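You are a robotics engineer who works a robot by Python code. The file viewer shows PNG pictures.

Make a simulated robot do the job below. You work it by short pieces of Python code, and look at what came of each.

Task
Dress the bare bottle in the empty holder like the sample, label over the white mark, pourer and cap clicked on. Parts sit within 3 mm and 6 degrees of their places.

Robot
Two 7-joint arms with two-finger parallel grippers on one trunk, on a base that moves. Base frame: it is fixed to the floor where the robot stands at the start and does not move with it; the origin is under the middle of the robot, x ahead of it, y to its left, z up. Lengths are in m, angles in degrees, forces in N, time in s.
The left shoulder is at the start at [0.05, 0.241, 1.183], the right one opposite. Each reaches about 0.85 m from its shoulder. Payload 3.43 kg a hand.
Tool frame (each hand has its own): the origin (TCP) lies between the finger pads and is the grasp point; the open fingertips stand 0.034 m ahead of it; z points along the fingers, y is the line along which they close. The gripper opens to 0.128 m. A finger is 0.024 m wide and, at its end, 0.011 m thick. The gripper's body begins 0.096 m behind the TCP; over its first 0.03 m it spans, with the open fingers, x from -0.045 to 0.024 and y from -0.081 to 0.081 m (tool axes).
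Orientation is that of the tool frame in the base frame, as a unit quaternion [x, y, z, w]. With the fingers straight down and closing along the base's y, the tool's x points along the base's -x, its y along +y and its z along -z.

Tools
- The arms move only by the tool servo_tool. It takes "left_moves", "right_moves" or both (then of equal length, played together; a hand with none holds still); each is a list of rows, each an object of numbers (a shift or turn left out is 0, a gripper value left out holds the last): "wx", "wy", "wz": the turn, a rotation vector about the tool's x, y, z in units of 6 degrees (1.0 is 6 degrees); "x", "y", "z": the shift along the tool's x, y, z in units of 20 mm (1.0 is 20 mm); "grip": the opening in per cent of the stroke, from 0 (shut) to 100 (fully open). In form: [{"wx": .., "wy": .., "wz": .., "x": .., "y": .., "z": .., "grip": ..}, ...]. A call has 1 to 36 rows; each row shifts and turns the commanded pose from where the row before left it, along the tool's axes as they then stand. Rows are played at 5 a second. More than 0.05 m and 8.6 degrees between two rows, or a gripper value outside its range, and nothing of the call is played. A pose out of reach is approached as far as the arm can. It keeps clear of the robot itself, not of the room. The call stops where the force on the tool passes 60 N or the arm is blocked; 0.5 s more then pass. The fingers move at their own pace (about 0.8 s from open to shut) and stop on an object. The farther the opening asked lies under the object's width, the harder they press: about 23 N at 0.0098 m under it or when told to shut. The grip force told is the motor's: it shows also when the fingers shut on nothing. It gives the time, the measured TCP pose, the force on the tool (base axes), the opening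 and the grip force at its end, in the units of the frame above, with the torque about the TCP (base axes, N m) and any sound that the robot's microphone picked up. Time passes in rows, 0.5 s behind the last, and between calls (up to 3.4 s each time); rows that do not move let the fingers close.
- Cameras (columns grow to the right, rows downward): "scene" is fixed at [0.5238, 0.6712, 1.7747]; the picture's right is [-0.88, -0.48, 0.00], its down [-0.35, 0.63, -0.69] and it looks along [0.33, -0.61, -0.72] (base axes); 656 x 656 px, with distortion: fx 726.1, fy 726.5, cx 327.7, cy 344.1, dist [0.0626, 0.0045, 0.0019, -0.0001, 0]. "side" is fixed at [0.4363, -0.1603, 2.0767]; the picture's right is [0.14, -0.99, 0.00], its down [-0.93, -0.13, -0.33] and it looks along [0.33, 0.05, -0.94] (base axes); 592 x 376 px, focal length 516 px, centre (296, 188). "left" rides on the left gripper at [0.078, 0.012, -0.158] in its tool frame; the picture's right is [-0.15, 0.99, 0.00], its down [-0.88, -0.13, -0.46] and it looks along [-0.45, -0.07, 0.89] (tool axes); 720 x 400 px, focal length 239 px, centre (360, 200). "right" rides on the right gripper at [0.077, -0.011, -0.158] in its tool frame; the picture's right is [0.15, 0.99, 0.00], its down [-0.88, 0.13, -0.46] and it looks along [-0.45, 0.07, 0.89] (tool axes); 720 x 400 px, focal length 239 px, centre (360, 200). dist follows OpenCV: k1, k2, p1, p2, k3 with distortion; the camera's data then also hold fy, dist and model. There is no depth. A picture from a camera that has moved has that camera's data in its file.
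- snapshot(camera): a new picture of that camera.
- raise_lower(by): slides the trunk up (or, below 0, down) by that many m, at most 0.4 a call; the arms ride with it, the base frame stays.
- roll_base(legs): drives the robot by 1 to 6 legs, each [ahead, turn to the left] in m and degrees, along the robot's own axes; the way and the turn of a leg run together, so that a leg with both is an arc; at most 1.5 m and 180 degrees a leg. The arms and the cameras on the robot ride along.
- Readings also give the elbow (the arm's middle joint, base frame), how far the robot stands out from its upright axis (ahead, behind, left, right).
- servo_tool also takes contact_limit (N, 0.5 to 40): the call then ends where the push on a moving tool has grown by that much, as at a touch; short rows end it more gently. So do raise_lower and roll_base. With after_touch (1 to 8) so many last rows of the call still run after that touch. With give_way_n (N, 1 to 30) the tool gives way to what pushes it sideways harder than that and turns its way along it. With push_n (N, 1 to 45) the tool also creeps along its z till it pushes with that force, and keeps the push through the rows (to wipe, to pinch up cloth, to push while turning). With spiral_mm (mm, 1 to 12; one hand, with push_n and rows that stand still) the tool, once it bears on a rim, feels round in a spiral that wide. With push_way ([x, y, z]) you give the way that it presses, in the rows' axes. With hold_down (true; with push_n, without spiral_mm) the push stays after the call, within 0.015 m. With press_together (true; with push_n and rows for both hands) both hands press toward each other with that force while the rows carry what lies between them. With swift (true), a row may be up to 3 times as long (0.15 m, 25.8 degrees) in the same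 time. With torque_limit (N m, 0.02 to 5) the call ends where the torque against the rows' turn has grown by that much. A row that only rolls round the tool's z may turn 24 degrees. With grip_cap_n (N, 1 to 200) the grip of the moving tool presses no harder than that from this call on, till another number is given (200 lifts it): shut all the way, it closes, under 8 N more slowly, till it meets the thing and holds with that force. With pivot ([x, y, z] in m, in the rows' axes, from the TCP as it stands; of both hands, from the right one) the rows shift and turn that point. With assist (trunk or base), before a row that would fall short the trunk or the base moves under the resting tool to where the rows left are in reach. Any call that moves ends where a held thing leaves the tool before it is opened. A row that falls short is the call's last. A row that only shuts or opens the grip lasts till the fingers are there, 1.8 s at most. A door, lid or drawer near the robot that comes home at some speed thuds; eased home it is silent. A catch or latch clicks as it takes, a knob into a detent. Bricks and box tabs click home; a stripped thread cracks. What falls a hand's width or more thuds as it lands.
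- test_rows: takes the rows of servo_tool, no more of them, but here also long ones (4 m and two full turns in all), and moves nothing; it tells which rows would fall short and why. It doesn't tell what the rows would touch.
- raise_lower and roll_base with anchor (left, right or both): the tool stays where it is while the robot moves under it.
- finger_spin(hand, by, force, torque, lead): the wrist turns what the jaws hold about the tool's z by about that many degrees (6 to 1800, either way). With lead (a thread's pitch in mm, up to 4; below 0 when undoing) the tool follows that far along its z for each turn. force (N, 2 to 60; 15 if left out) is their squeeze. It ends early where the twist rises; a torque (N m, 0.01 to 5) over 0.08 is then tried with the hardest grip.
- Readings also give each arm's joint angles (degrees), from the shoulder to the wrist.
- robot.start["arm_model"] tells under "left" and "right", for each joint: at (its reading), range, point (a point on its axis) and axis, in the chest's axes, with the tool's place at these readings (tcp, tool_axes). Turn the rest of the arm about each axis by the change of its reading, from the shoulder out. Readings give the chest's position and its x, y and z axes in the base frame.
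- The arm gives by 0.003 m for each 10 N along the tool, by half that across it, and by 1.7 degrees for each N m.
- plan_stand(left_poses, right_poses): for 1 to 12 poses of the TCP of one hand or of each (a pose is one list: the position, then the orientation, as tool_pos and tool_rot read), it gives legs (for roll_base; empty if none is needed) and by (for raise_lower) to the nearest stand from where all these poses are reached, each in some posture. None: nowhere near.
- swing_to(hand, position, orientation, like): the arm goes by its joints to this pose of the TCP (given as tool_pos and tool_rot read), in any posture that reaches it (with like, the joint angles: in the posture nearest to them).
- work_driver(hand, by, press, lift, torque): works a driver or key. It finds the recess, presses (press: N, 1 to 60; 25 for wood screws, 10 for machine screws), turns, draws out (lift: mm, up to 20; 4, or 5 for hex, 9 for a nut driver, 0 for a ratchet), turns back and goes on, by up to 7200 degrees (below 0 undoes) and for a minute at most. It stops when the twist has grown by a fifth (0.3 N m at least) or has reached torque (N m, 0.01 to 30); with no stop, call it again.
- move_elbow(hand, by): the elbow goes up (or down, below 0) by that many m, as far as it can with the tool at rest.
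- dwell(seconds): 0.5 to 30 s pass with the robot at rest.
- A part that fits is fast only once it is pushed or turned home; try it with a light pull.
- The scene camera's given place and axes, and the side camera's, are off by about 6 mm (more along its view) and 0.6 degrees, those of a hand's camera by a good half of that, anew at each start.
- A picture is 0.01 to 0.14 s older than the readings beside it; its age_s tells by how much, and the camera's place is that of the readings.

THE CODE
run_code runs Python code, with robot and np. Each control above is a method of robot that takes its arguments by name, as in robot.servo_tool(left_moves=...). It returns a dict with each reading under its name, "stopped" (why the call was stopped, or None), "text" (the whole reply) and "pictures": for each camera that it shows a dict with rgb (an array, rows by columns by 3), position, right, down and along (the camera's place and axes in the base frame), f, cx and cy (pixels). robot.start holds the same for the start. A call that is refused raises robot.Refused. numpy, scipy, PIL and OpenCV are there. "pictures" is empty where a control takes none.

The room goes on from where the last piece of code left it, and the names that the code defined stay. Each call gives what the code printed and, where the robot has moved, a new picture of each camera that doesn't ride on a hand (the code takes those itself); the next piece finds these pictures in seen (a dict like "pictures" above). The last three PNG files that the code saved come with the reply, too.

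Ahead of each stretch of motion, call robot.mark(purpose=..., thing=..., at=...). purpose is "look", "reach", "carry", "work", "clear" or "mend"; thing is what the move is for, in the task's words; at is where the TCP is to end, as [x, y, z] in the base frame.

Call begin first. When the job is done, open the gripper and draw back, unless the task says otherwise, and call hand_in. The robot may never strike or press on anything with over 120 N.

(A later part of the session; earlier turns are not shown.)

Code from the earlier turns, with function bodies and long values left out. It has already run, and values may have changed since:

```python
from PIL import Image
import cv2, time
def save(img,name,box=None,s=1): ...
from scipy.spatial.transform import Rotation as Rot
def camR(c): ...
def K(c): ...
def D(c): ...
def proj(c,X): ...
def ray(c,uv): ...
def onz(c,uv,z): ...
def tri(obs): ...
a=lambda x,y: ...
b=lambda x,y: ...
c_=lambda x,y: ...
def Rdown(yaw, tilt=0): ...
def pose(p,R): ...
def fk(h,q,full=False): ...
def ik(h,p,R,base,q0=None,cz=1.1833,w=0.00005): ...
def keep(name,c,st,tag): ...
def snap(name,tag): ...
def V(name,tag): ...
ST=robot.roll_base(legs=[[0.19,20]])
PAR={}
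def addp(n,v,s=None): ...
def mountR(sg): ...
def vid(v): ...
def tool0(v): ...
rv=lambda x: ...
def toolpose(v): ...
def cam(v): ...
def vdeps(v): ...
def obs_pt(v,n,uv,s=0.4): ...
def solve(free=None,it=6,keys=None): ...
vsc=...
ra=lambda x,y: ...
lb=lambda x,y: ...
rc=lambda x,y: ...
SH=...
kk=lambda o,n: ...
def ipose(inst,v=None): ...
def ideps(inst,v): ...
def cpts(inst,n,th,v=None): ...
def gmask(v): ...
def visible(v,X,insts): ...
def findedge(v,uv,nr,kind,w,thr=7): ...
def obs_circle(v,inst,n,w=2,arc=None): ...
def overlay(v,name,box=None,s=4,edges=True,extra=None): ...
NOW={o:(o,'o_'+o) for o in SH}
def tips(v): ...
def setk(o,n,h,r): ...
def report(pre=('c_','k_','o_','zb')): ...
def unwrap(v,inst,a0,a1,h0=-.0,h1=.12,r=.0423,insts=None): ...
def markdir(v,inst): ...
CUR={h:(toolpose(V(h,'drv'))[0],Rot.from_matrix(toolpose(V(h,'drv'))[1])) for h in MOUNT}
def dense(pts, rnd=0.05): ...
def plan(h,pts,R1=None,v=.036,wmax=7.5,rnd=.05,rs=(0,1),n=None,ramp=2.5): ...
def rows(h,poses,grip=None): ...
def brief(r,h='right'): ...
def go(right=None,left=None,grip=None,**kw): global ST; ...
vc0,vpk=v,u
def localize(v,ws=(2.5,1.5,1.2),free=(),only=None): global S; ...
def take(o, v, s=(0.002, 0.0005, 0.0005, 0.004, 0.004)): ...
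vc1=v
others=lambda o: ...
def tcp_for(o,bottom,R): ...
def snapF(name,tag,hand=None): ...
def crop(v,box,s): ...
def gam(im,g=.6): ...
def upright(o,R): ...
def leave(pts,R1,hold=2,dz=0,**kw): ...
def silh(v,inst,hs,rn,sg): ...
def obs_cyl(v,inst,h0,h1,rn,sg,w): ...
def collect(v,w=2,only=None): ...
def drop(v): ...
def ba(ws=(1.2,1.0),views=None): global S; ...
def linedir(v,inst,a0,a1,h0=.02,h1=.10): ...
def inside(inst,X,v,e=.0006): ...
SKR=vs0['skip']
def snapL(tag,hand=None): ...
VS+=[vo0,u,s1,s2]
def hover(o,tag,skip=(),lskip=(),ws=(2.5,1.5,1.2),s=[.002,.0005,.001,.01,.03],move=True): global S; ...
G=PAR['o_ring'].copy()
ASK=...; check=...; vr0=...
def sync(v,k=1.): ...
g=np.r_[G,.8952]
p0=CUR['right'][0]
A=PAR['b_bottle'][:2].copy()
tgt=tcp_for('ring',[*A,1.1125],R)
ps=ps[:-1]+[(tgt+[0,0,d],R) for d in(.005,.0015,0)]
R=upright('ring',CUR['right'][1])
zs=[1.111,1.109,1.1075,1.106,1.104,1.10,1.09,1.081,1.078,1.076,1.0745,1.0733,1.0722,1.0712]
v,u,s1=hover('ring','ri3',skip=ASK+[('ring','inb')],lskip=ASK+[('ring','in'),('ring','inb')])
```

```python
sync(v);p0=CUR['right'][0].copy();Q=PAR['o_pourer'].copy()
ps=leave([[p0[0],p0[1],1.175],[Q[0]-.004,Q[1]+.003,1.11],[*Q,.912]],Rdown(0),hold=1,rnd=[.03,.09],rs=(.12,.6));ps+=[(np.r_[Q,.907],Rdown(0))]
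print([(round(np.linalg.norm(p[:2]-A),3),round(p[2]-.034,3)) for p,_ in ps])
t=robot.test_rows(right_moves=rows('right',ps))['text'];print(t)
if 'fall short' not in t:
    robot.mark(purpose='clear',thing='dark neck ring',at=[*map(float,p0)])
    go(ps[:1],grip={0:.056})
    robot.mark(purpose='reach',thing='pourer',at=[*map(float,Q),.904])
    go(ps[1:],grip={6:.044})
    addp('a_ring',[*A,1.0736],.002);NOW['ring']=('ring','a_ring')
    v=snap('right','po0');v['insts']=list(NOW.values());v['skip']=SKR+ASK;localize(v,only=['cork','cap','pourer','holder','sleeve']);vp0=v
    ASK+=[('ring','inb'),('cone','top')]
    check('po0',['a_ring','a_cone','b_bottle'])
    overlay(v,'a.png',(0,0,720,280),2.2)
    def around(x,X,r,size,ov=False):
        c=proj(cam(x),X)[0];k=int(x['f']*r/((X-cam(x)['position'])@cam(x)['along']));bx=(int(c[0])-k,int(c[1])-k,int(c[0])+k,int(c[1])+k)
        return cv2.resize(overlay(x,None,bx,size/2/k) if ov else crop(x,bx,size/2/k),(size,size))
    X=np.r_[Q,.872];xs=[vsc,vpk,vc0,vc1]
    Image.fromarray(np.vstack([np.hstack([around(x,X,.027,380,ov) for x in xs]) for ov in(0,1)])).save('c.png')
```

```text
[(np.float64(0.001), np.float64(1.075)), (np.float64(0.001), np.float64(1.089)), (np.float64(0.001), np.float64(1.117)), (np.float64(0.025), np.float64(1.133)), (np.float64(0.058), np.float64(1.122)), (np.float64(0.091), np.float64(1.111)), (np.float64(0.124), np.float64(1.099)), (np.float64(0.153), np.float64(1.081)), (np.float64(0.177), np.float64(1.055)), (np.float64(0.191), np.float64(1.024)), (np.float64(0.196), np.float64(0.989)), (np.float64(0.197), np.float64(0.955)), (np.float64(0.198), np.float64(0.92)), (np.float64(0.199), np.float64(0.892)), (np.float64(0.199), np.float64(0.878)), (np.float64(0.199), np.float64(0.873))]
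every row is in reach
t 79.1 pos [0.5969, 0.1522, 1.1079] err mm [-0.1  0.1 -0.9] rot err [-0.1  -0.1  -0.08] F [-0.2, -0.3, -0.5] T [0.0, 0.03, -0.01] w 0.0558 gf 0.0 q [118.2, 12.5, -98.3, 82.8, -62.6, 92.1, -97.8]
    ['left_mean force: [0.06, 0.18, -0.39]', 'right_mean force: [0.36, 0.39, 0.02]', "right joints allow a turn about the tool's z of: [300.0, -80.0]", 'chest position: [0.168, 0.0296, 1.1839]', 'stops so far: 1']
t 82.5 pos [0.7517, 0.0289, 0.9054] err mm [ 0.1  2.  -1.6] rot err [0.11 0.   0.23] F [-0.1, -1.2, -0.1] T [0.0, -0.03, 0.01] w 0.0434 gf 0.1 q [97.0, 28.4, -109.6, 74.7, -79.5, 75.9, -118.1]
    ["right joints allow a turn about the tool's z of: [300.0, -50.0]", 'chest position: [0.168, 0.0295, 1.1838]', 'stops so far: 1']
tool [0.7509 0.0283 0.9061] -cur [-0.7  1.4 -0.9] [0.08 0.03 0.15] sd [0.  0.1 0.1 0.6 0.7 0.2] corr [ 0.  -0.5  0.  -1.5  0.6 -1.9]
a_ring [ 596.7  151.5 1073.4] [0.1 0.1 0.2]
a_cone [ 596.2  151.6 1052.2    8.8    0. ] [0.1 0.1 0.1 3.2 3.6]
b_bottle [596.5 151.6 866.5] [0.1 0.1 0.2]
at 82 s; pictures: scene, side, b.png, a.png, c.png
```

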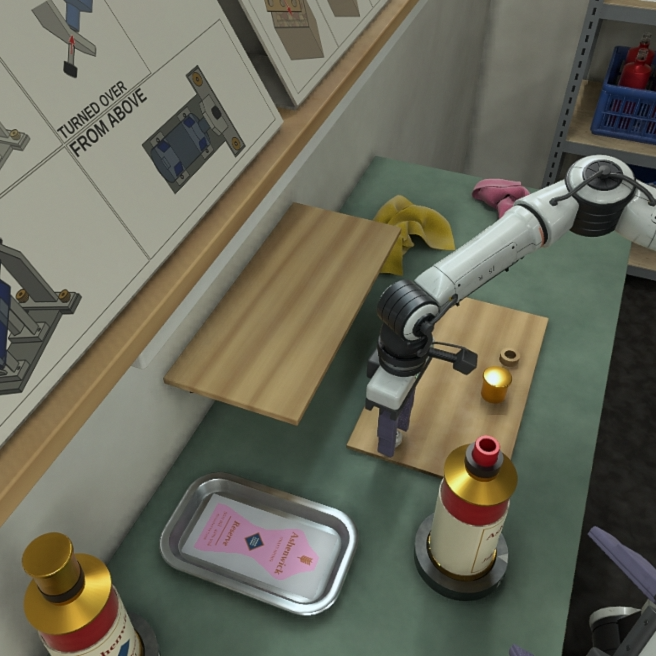

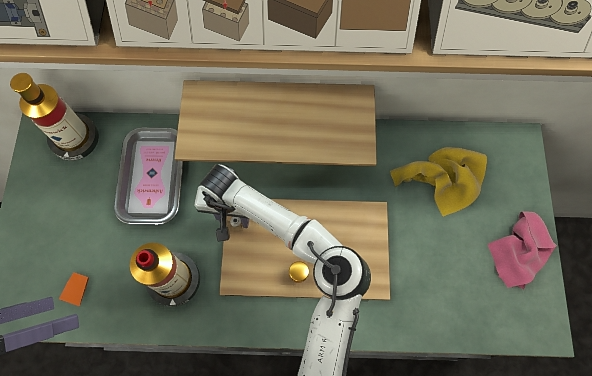

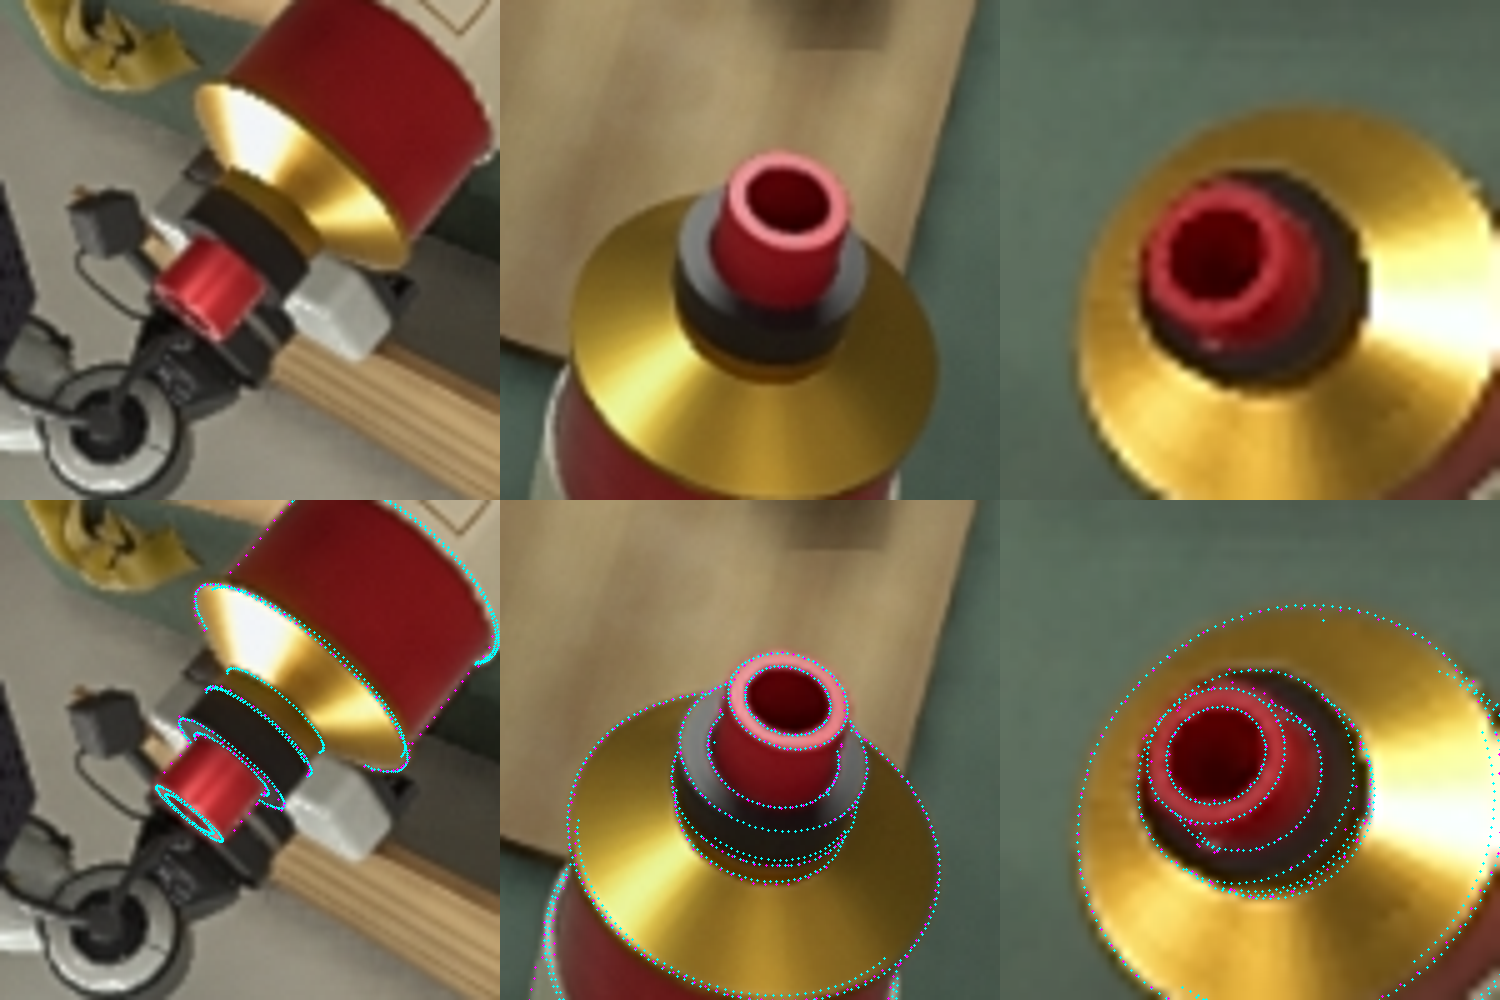

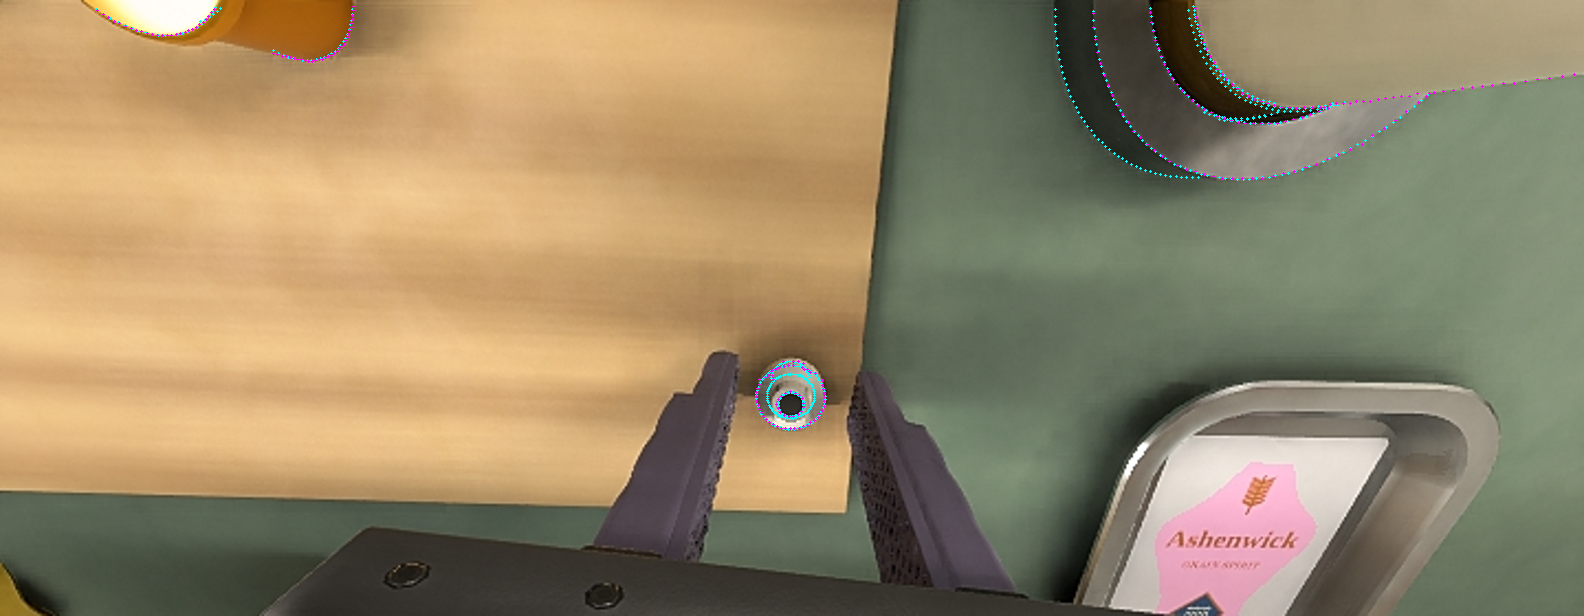

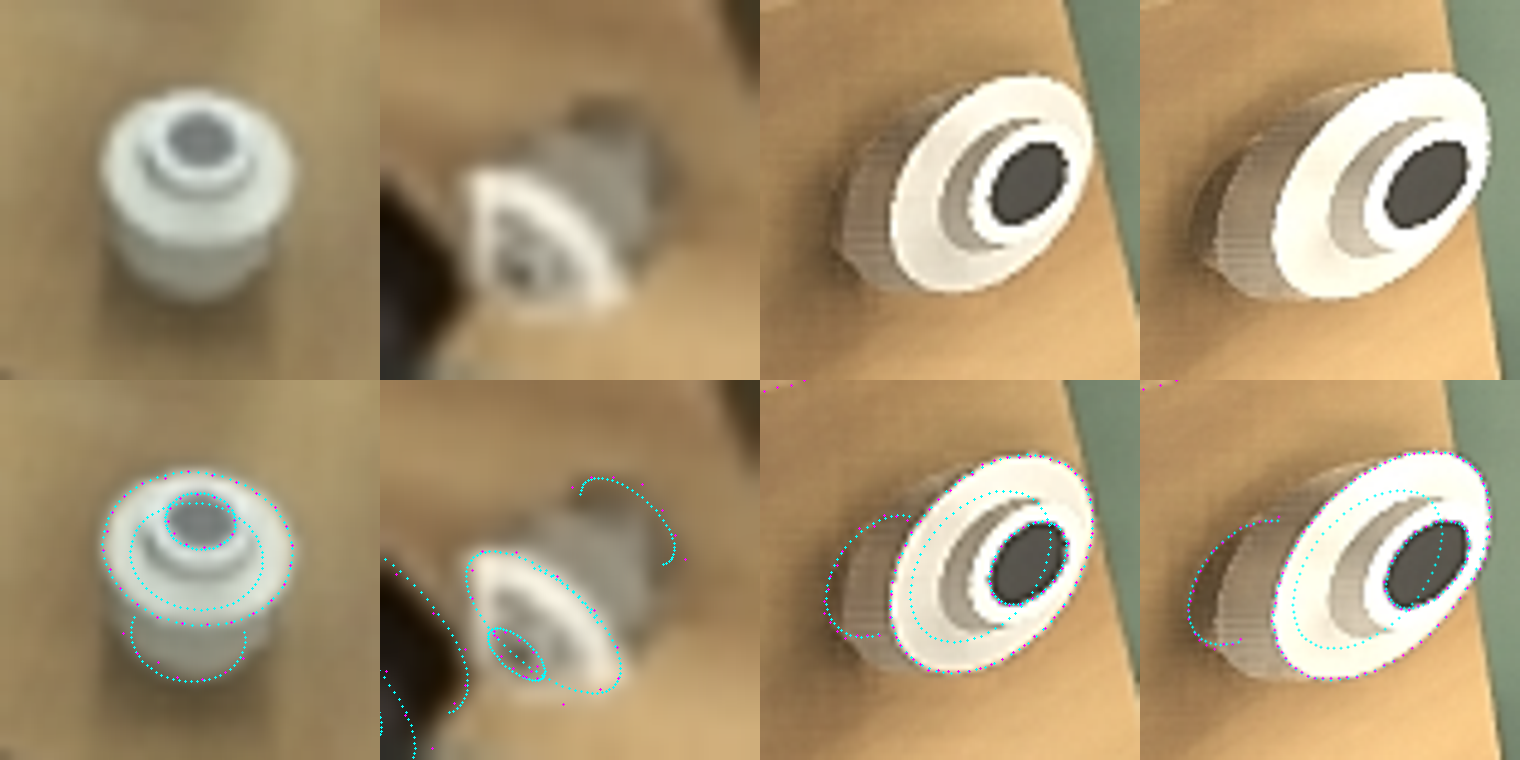

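```python
SH['pourer']['fb']=(0,0,'e');setk('pourer','fb',.010,.0127);setk('pourer','u',.0099,.0086)
_in2=inside
def inside(inst,X,v,e=.0006):
    if inst[0]!='pourer': return _in2(inst,X,v,e)
    p,R=ipose(inst,v);Y=(X-p)@R;r=np.hypot(Y[...,0],Y[...,1]);z=Y[...,2]
    return ((z>e)&(z<.012)&(r<.0083-e))|((z>kk('pourer','fb')[0]+e)&(z<kk('pourer','top')[0]-e)&(r<.0128-e))|((z>.018)&(z<.025-e)&(r<.0066-e))
vp0['only']=['pourer','holder','sleeve'];vr0['only']=['pourer','ring','holder'];vr0['skip']=vr0['skip']+[('ring','inb')]
obs_pt(vp0,'p_bd_fl',(846/2.2,513/2.2),.5);obs_pt(vr0,'p_bd_fl',(100+936/2.6,571/2.6),.5)
VS+=[vp0,vr0];ba((1.5,1.0));report(('c_r','o_pourer','zb','k_pourer','k_ring','k_bottle','k_cap','o_cap','v_right_po0','a_bottle'))
tp,tR=toolpose(vp0);print(tp,tR.T@(np.r_[PAR['o_pourer'],PAR['zb']]-tp))
Q=PAR['o_pourer'].copy();hfb=kk('pourer','fb')[0]
assert .008<hfb<.0125
sync(vp0,.7);R=Rdown(0);g=np.r_[Q,PAR['zb'][0]+hfb+.0028+.0335]
go([(g,R)]*2,grip={1:0})
v=snap('right','po1');v['insts']=list(NOW.values());v['skip']=vp0['skip'];localize(v,only=['holder','sleeve','pourer','cap']);vp1=v
take('pourer',v);localize(v,(1.5,1.2),['t_pourer'],only=['holder','sleeve','pourer','cap']);overlay(v,'a.png',(320,140,400,215),10);drop(v)
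Image.fromarray(np.hstack([around(x,X,.027,380,1) for x in xs])).save('c.png')
```

```text
c_right [-3.6 -2.1  1.8 -6.8  6.4 -0. ] [0.2 0.2 0.3 0.4 0.4 0.6]
zb [859.1] [0.3]
k_bottle_bot [ 0.  39.5] [0.  0.1]
k_bottle_sh [183.5  40. ] [0.1 0. ]
k_bottle_n0 [196.2  14.4] [0.2 0. ]
k_bottle_top [240.9  13.1] [0.2 0. ]
k_bottle_in [240.9   9.4] [0.2 0. ]
k_ring_bot [-0. 21.] [0. 0.]
k_ring_top [13.5 21. ] [0.1 0. ]
k_ring_in [13.5 14.7] [0.1 0. ]
k_cap_bot [-0.  20.2] [0. 0.]
k_cap_top [43.3 22.1] [0.1 0. ]
k_pourer_bot [0.  7.9] [0.  0.1]
k_pourer_top [19.7 12.9] [0.1 0. ]
k_pourer_in [25.8  4.8] [0.1 0. ]
o_cap [ 648.2 -142.1] [0.3 0.2]
o_pourer [751.6  27. ] [0.3 0.2]
a_bottle [596.6 151.5 866.5] [0.3 0.2 0.2]
k_ring_inb [ 0.  14.7] [0.  0.1]
v_right_po0 [ 0.  -0.4  0.  -0.2  0.  -1.3] [0.2 0.2 0.2 1.  1.  0.6]
k_pourer_fb [10.7 12.8] [0.1 0.1]
[0.7509 0.0284 0.9061] [-0.0007 -0.0015  0.047 ]
t 83.3 pos [0.7531, 0.0263, 0.9047] err mm [ 1.5 -0.7 -1.3] rot err [ 0.23 -0.11 -0.34] F [0.8, -0.8, -0.3] T [0.02, -0.01, -0.01] w 0.0243 gf 23.9 q [97.0, 28.6, -109.6, 74.6, -79.5, 75.9, -117.7]
    ["right joints allow a turn about the tool's z of: [300.0, -50.0]", 'chest position: [0.168, 0.0296, 1.1838]', 'stops so far: 1']
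tool [0.7517 0.0269 0.9059] -cur [ 0.1 -0.1 -0.1] [ 0.17  0.03 -0.35] sd [0.  0.1 0.1 0.6 0.7 0.2] corr [-0.5  0.4  0.2 -0.6  1.2 -0.8]
where it stood, in the tool [ 0.1 -0.1 46.9]
tool [0.7517 0.0269 0.9059] -cur [ 0.1 -0.1 -0.1] [ 0.17  0.03 -0.35] sd [0.  0.1 0.1 0.6 0.7 0.2] corr [-0.5  0.4  0.2 -0.6  1.2 -0.8]
t_pourer [-0.  -0.  47.3  2.3  0.7] [0.2 0.1 0.4 3.7 3.8]
at 83 s; pictures: scene, side, a.png, c.png
```

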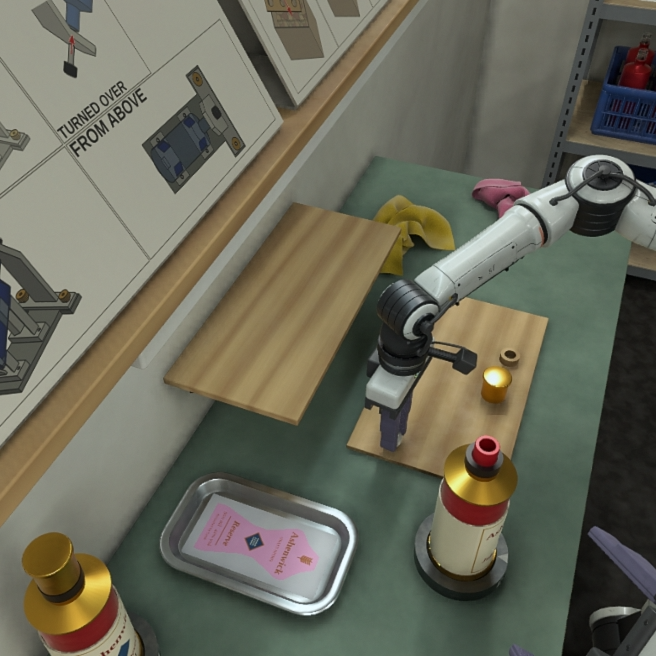

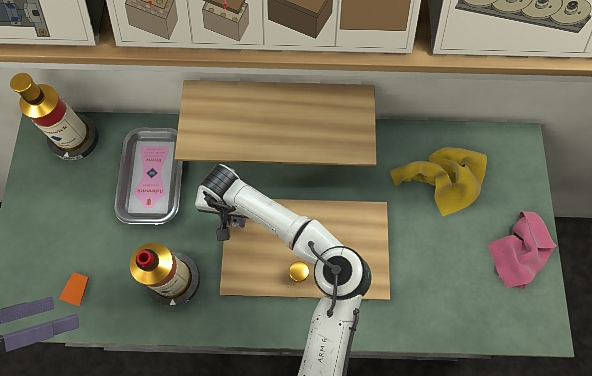

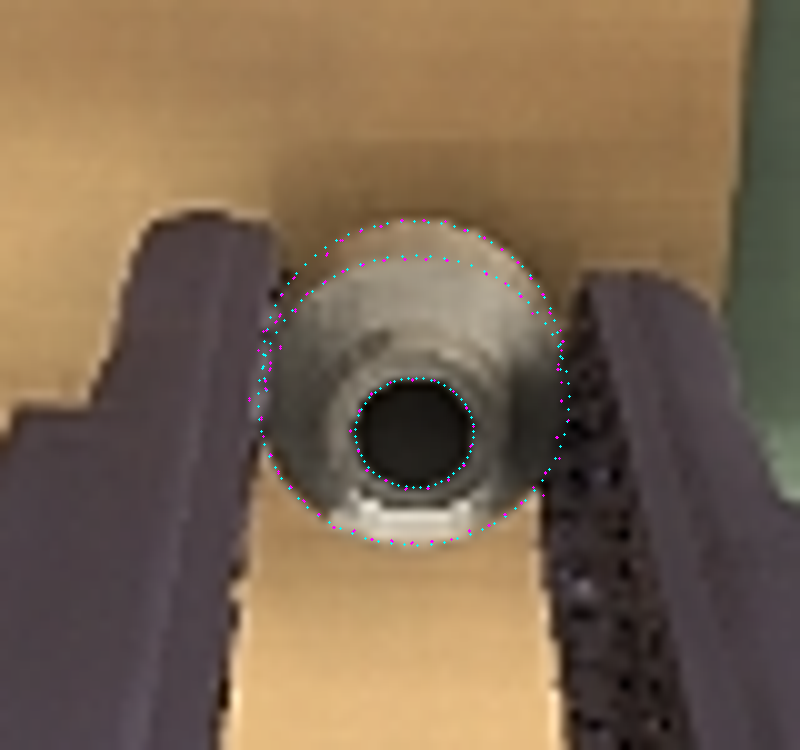

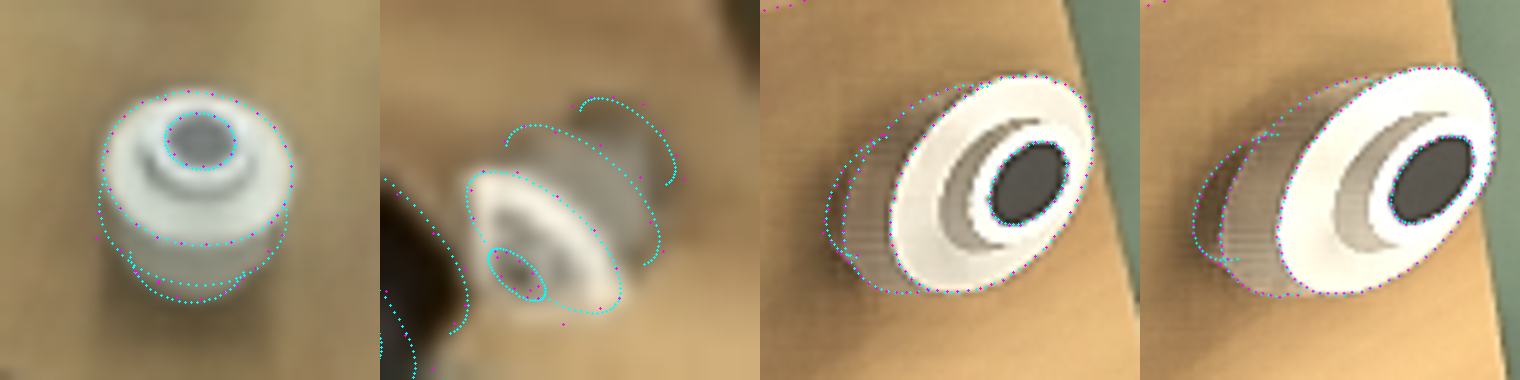

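```python
sync(vp1,.6);p0=CUR['right'][0];R=upright('pourer',Rdown(-15));A=PAR['b_bottle'][:2].copy();tgt=tcp_for('pourer',[*A,1.1115],R)
ps=plan('right',[[p0[0]-.002,p0[1]+.002,1.0],[p0[0]-.025,p0[1]+.02,1.195],[*tgt[:2],1.2],tgt],R,rnd=[.04,.08,.025],rs=(.2,.7))
ps=ps[:-1]+[(tgt+[0,0,d],R) for d in(.005,.0015,0)]
print([(round(np.linalg.norm(p[:2]-A),3),round(p[2]-.047,3)) for p,_ in ps])
t=robot.test_rows(right_moves=rows('right',ps))['text'];print(t)
if 'fall short' not in t:
    robot.mark(purpose='carry',thing='pourer',at=[*map(float,tgt[:2]),1.147])
    go(ps)
    PSK=[('pourer','in'),('ring','in')]
    v,u,s1=hover('pourer','po2',skip=ASK,lskip=ASK+PSK);print(A,CUR['right'][0])
```

```text
[(np.float64(0.199), np.float64(0.873)), (np.float64(0.198), np.float64(0.901)), (np.float64(0.196), np.float64(0.935)), (np.float64(0.193), np.float64(0.97)), (np.float64(0.188), np.float64(1.004)), (np.float64(0.183), np.float64(1.039)), (np.float64(0.178), np.float64(1.073)), (np.float64(0.167), np.float64(1.106)), (np.float64(0.145), np.float64(1.132)), (np.float64(0.114), np.float64(1.147)), (np.float64(0.08), np.float64(1.151)), (np.float64(0.045), np.float64(1.152)), (np.float64(0.011), np.float64(1.15)), (np.float64(0.0), np.float64(1.126)), (np.float64(0.0), np.float64(1.117)), (np.float64(0.0), np.float64(1.113)), (np.float64(0.0), np.float64(1.112))]
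every row is in reach
t 87.0 pos [0.5973, 0.1509, 1.1581] err mm [ 0.8 -0.6 -0.7] rot err [-0.02 -0.06  0.41] F [0.2, 0.1, 0.5] T [0.0, -0.02, 0.03] w 0.0243 gf 22.4 q [122.7, 11.4, -96.6, 77.5, -58.9, 97.0, -80.9]
    ["right joints allow a turn about the tool's z of: [280.0, -90.0]", 'chest position: [0.1693, 0.0284, 1.1839]', 'stops so far: 1']
pourer bottom [0.5962 0.1505 1.1126] axis [ 0.012  -0.0035  0.9999] in tool [ 0.0004 -0.0001  0.047   0.0018  0.0135] sd [0.0002 0.0002 0.0003 0.0073 0.0102] 
tool [0.5965 0.1505 1.1596] [ 0.     -0.0004  0.0011  0.0001 -0.0001 -0.0013] [ 0.0003 -0.0001 -0.0001  0.0002  0.0002 -0.    ]
[0.5965 0.1516] [0.5965 0.1515 1.1588]
at 87 s; pictures: scene, side, a.png, b.png
```

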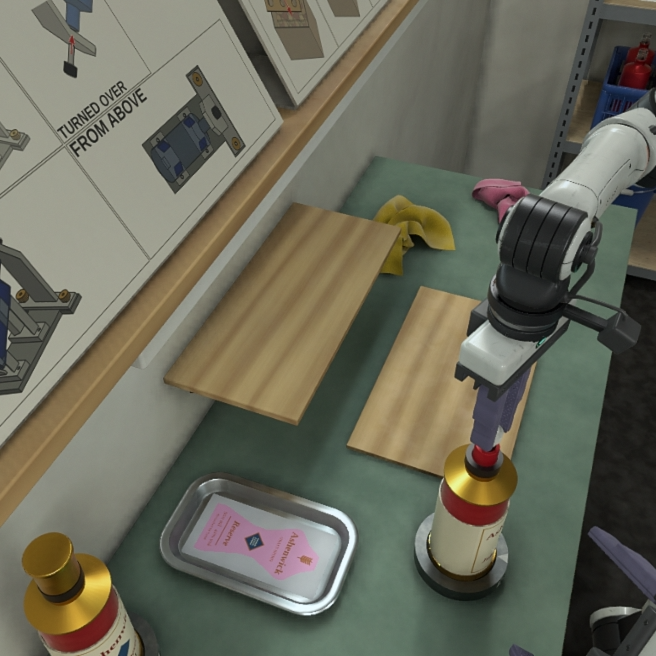

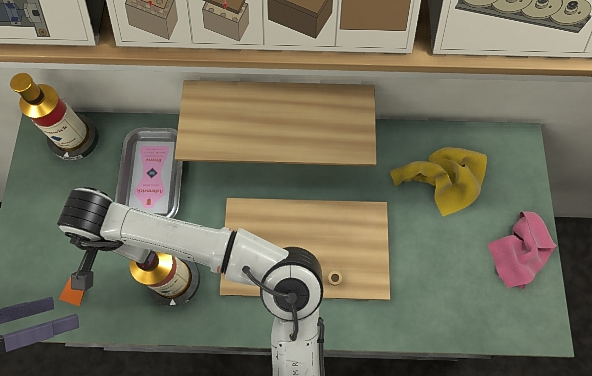

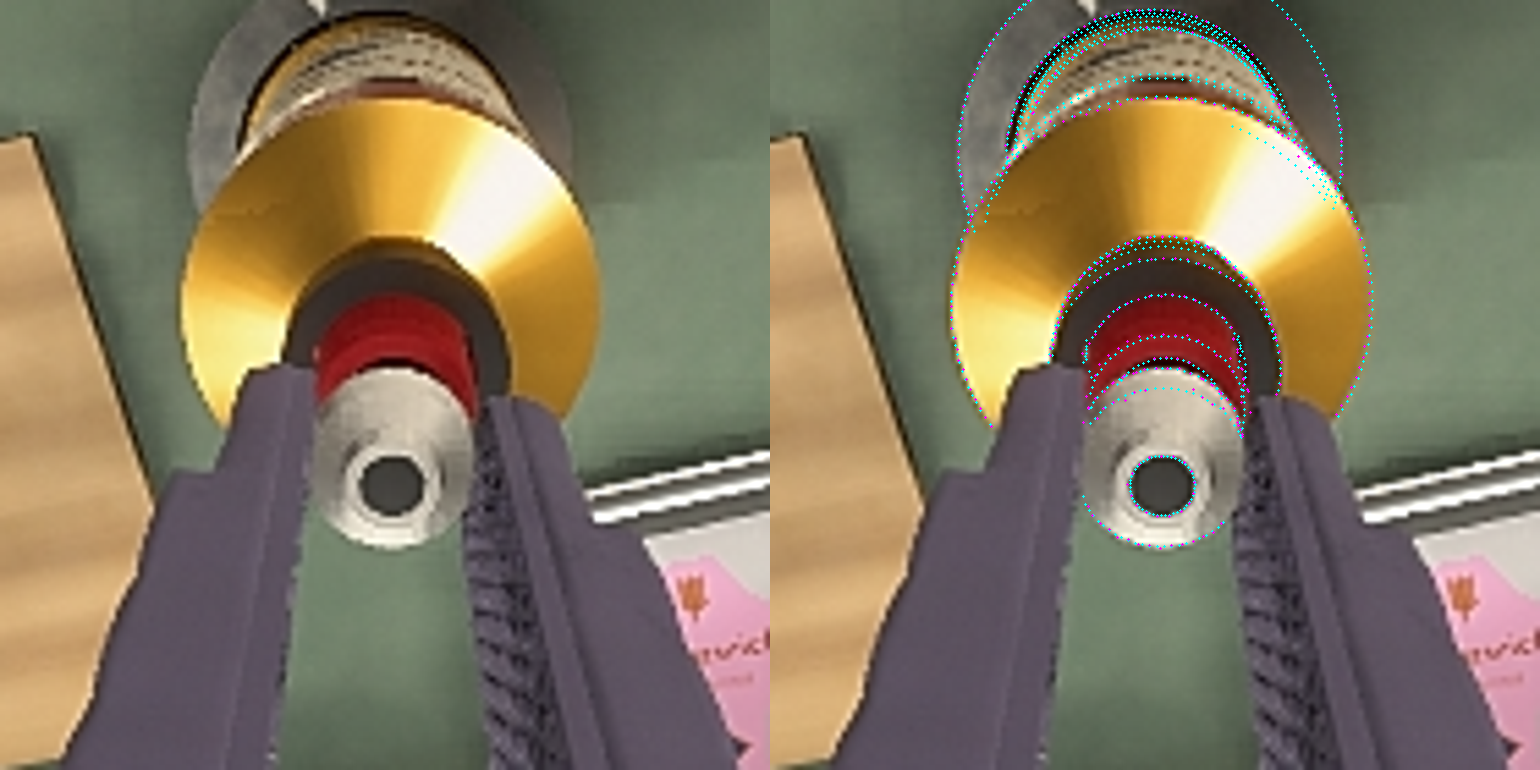

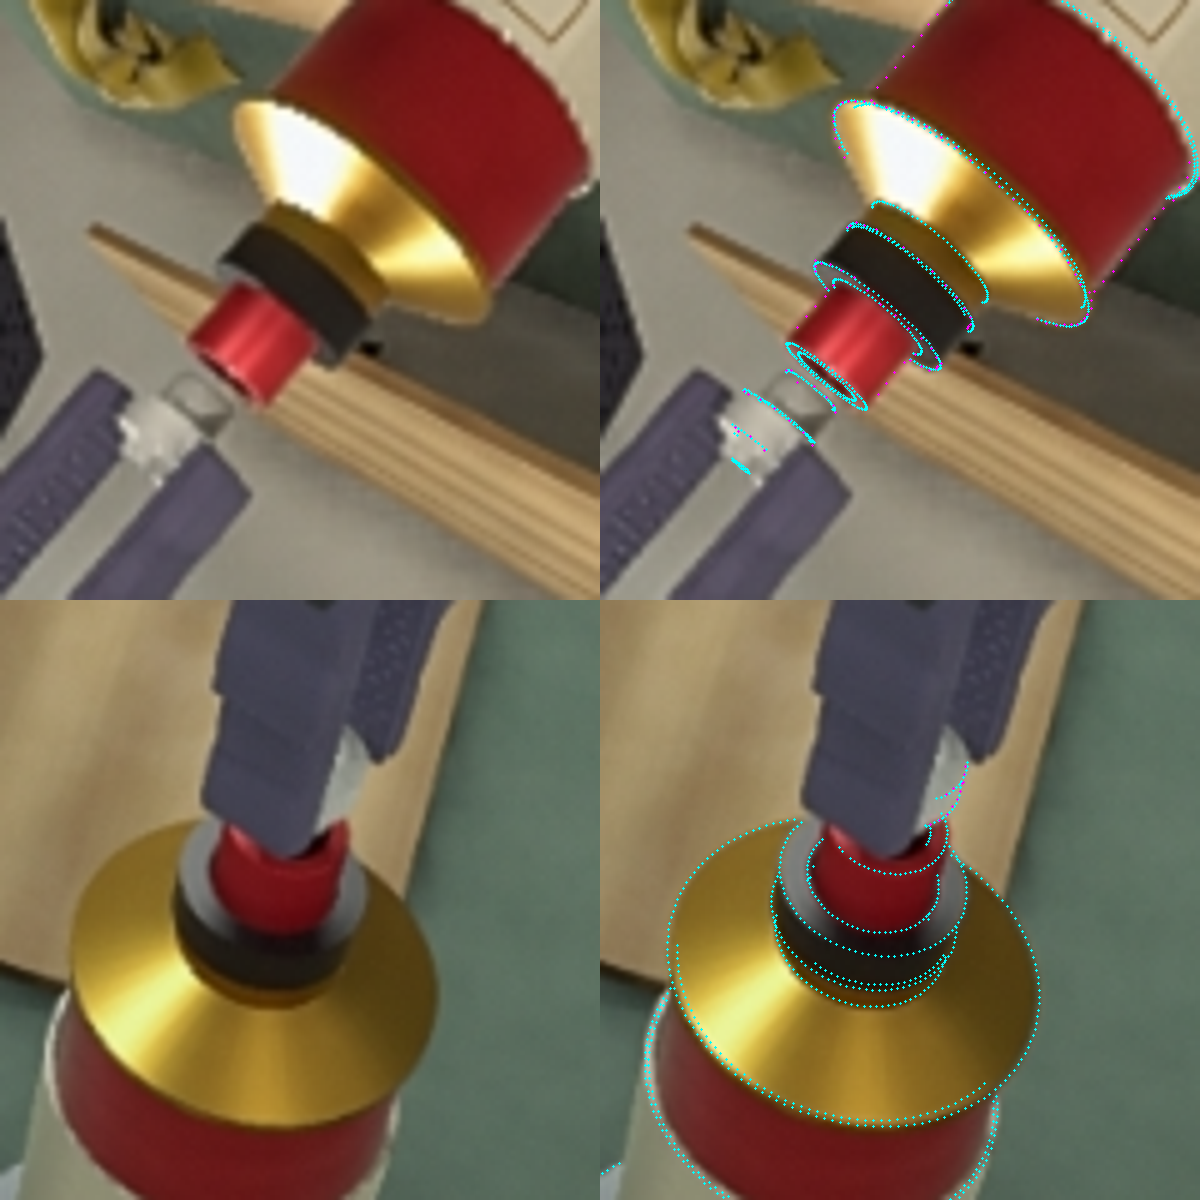

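```python
sync(v,.7);PAR[NOW['pourer'][1]][[0,4]]=[.0002,.005];R=upright('pourer',CUR['right'][1])
zs=[1.1105,1.1085,1.107,1.1055,1.104,1.1025,1.101,1.0995,1.098,1.0968,1.0957]
go([(tcp_for('pourer',[*A,z],R),R) for z in zs],contact_limit=4)
v,u,s1=hover('pourer','po3',skip=ASK,lskip=ASK+PSK);print(A,CUR['right'][0])
```

```text
t 89.4 pos [0.5971, 0.1496, 1.1439] err mm [ 0.6 -2.   1.2] rot err [0.07 0.18 0.2 ] F [-0.3, 0.5, 2.1] T [0.02, 0.0, 0.02] w 0.0243 gf 22.6 q [122.3, 12.0, -98.5, 79.6, -58.9, 94.4, -80.6]
    ["right joints allow a turn about the tool's z of: [280.0, -100.0]", 'chest position: [0.1692, 0.0284, 1.184]', 'stops so far: 1']
pourer bottom [0.5966 0.1505 1.0971] axis [ 0.0106 -0.0011  0.9999] in tool [ 0.0002 -0.0001  0.0474  0.0029  0.0113] sd [0.0002 0.0002 0.0003 0.0075 0.0106] 
tool [0.5967 0.1505 1.1444] [-0.0001  0.0002  0.0004 -0.0014  0.0012 -0.0017] [ 0.0005  0.0001 -0.0001 -0.0005  0.0009 -0.0002]
[0.5965 0.1516] [0.5965 0.1516 1.1427]
at 89 s; pictures: scene, side, a.png, b.png
```

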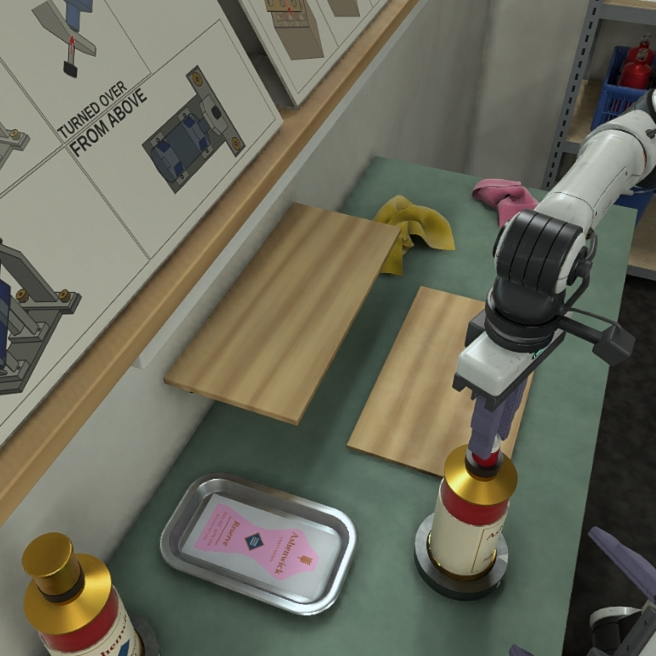

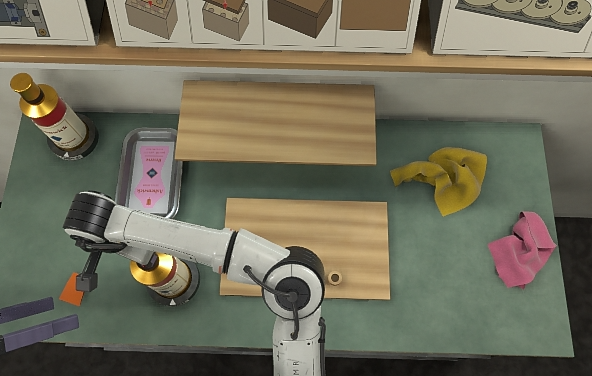

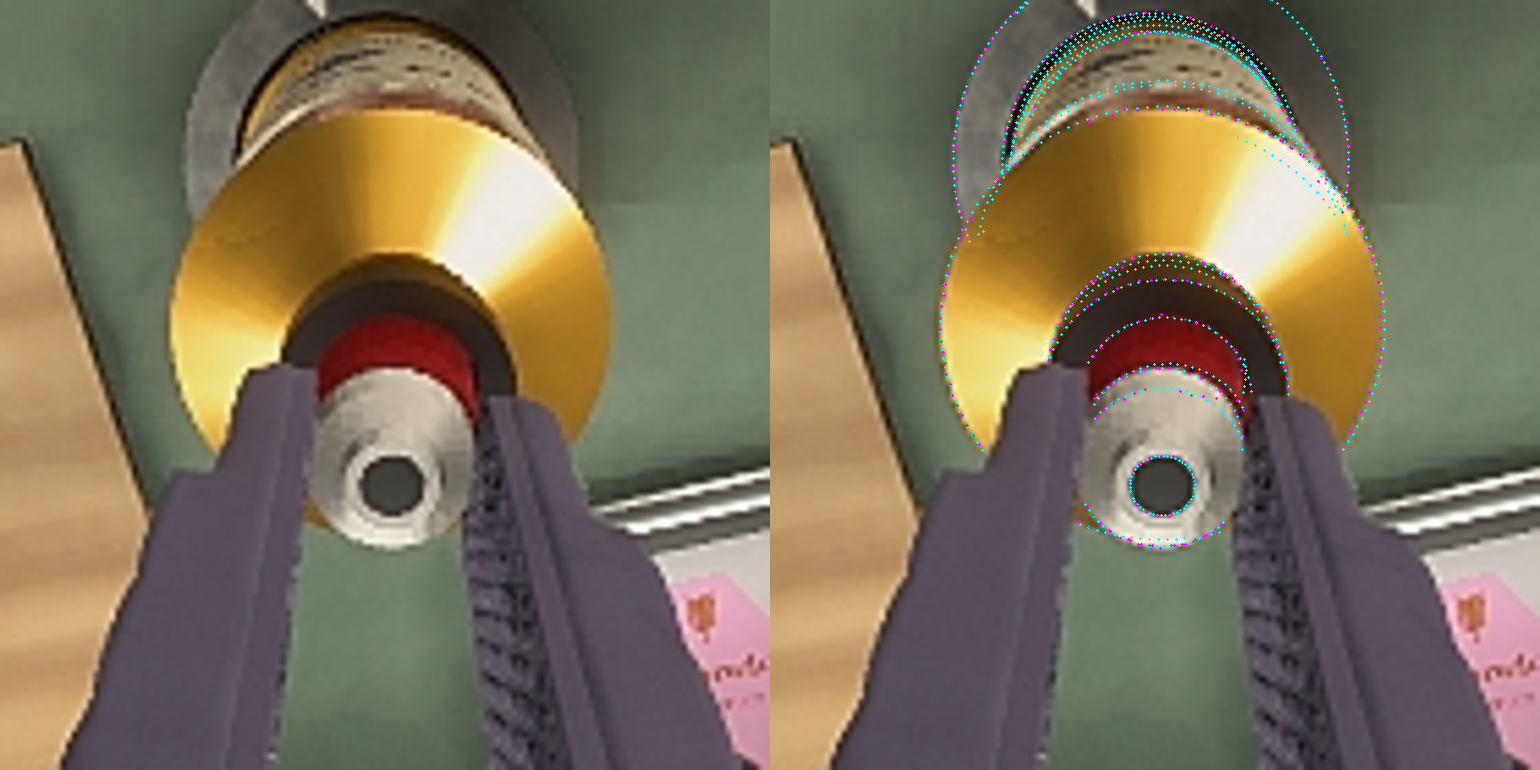

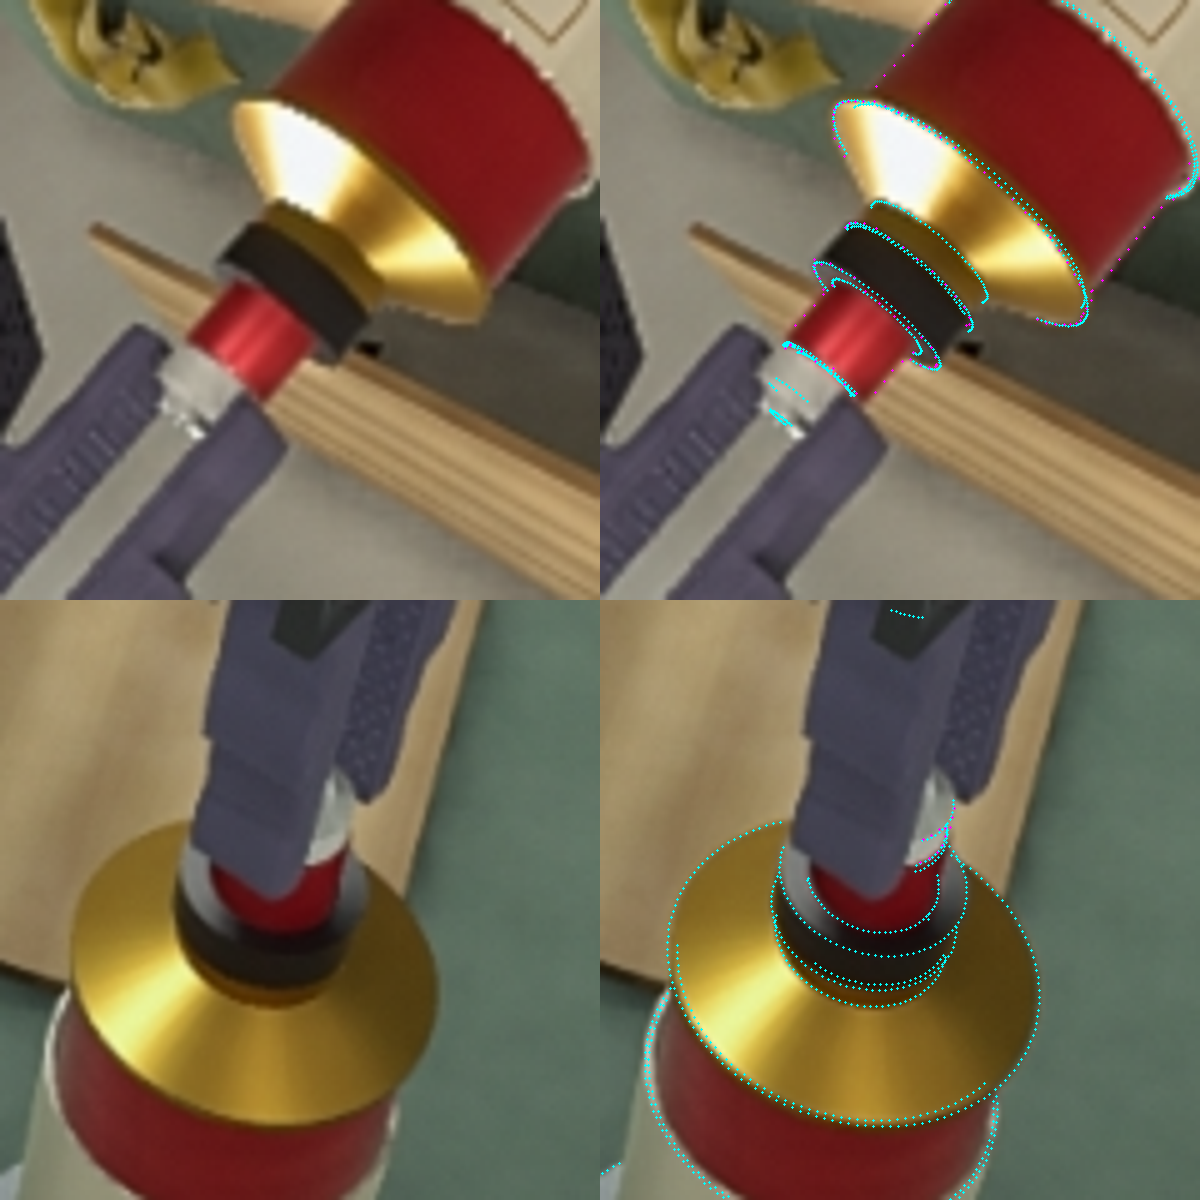

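```python
sync(v);p0,R=CUR['right'];g=p0+[0,.0008,0]
robot.mark(purpose='work',thing='pourer',at=[*map(float,g)])
go([(g,R)]*5,push_n=18)
print(ST['text'])
v,u,s1=hover('pourer','po4',skip=ASK,lskip=ASK+PSK);print(A,CUR['right'][0])
```

```text
t 90.8 pos [0.5982, 0.1511, 1.1427] err mm [ 1.5 -0.2 -1.7] rot err [ 0.25 -0.21 -0.01] F [-0.6, 0.1, 18.2] T [-0.04, 0.07, 0.03] w 0.0243 gf 22.6 q [122.0, 12.0, -98.4, 79.7, -59.2, 94.1, -80.5]
    ['left_mean force: [-0.09, -0.23, -0.09]', 'right_mean force: [0.23, -0.01, 16.5]', "right joints allow a turn about the tool's z of: [280.0, -100.0]", 'chest position: [0.1667, 0.0275, 1.1838]', 'heard: snap', 'stops so far: 1']
t: 90.8
left_tool_pos: [0.4645, 0.3008, 1.1137]
left_tool_rot: [0.007, 0.886, -0.385, 0.257]
left_force: [1.3, 0.0, -0.4]
left_mean force: [-0.09, -0.23, -0.09]
left_torque: [0.02, 0.01, 0.01]
left_grip_width: 0.1279
left_grasp_force: 0.0
left_joint angles: [94.4, 85.1, -80.4, 129.5, -50.1, 53.5, -161.6]
left_elbow: [0.0869, 0.5797, 1.1907]
right_tool_pos: [0.5982, 0.1511, 1.1427]
right_tool_rot: [0.128, 0.992, 0.003, 0.002]
right_force: [-0.6, 0.1, 18.2]
right_mean force: [0.23, -0.01, 16.5]
right_torque: [-0.04, 0.07, 0.03]
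right_grip_width: 0.0243
right_grasp_force: 22.6
right_joint angles: [122.0, 12.0, -98.4, 79.7, -59.2, 94.1, -80.5]
right_elbow: [0.5517, -0.1428, 1.3433]
right joints allow a turn about the tool's z of: [280.0, -100.0]
trunk travel left (down, up): [-0.354, 0.047]
robot x, y, heading: [0.169, 0.0316, 18.2]
stands out: [0.501, 0.28, 0.611, 0.349]
chest position: [0.1667, 0.0275, 1.1838]
chest axes: [[0.9499, 0.3126, 0.0014], [-0.3126, 0.9499, -0.0001], [-0.0013, -0.0004, 1.0]]
heard: snap
stops so far: 1
pourer bottom [0.5963 0.1514 1.0959] axis [ 0.0151 -0.0068  0.9999] in tool [ 0.0004 -0.0001  0.0472  0.0051  0.0192] sd [0.0002 0.0002 0.0003 0.0075 0.0102] 
tool [0.5965 0.1511 1.1431] [-0.0003  0.      0.0007  0.0012 -0.0001 -0.0004] [-0.0006 -0.0003  0.0002  0.0003 -0.     -0.0001]
[0.5965 0.1516] [0.5982 0.1511 1.1427]
at 91 s; pictures: scene, side, a.png, b.png
```

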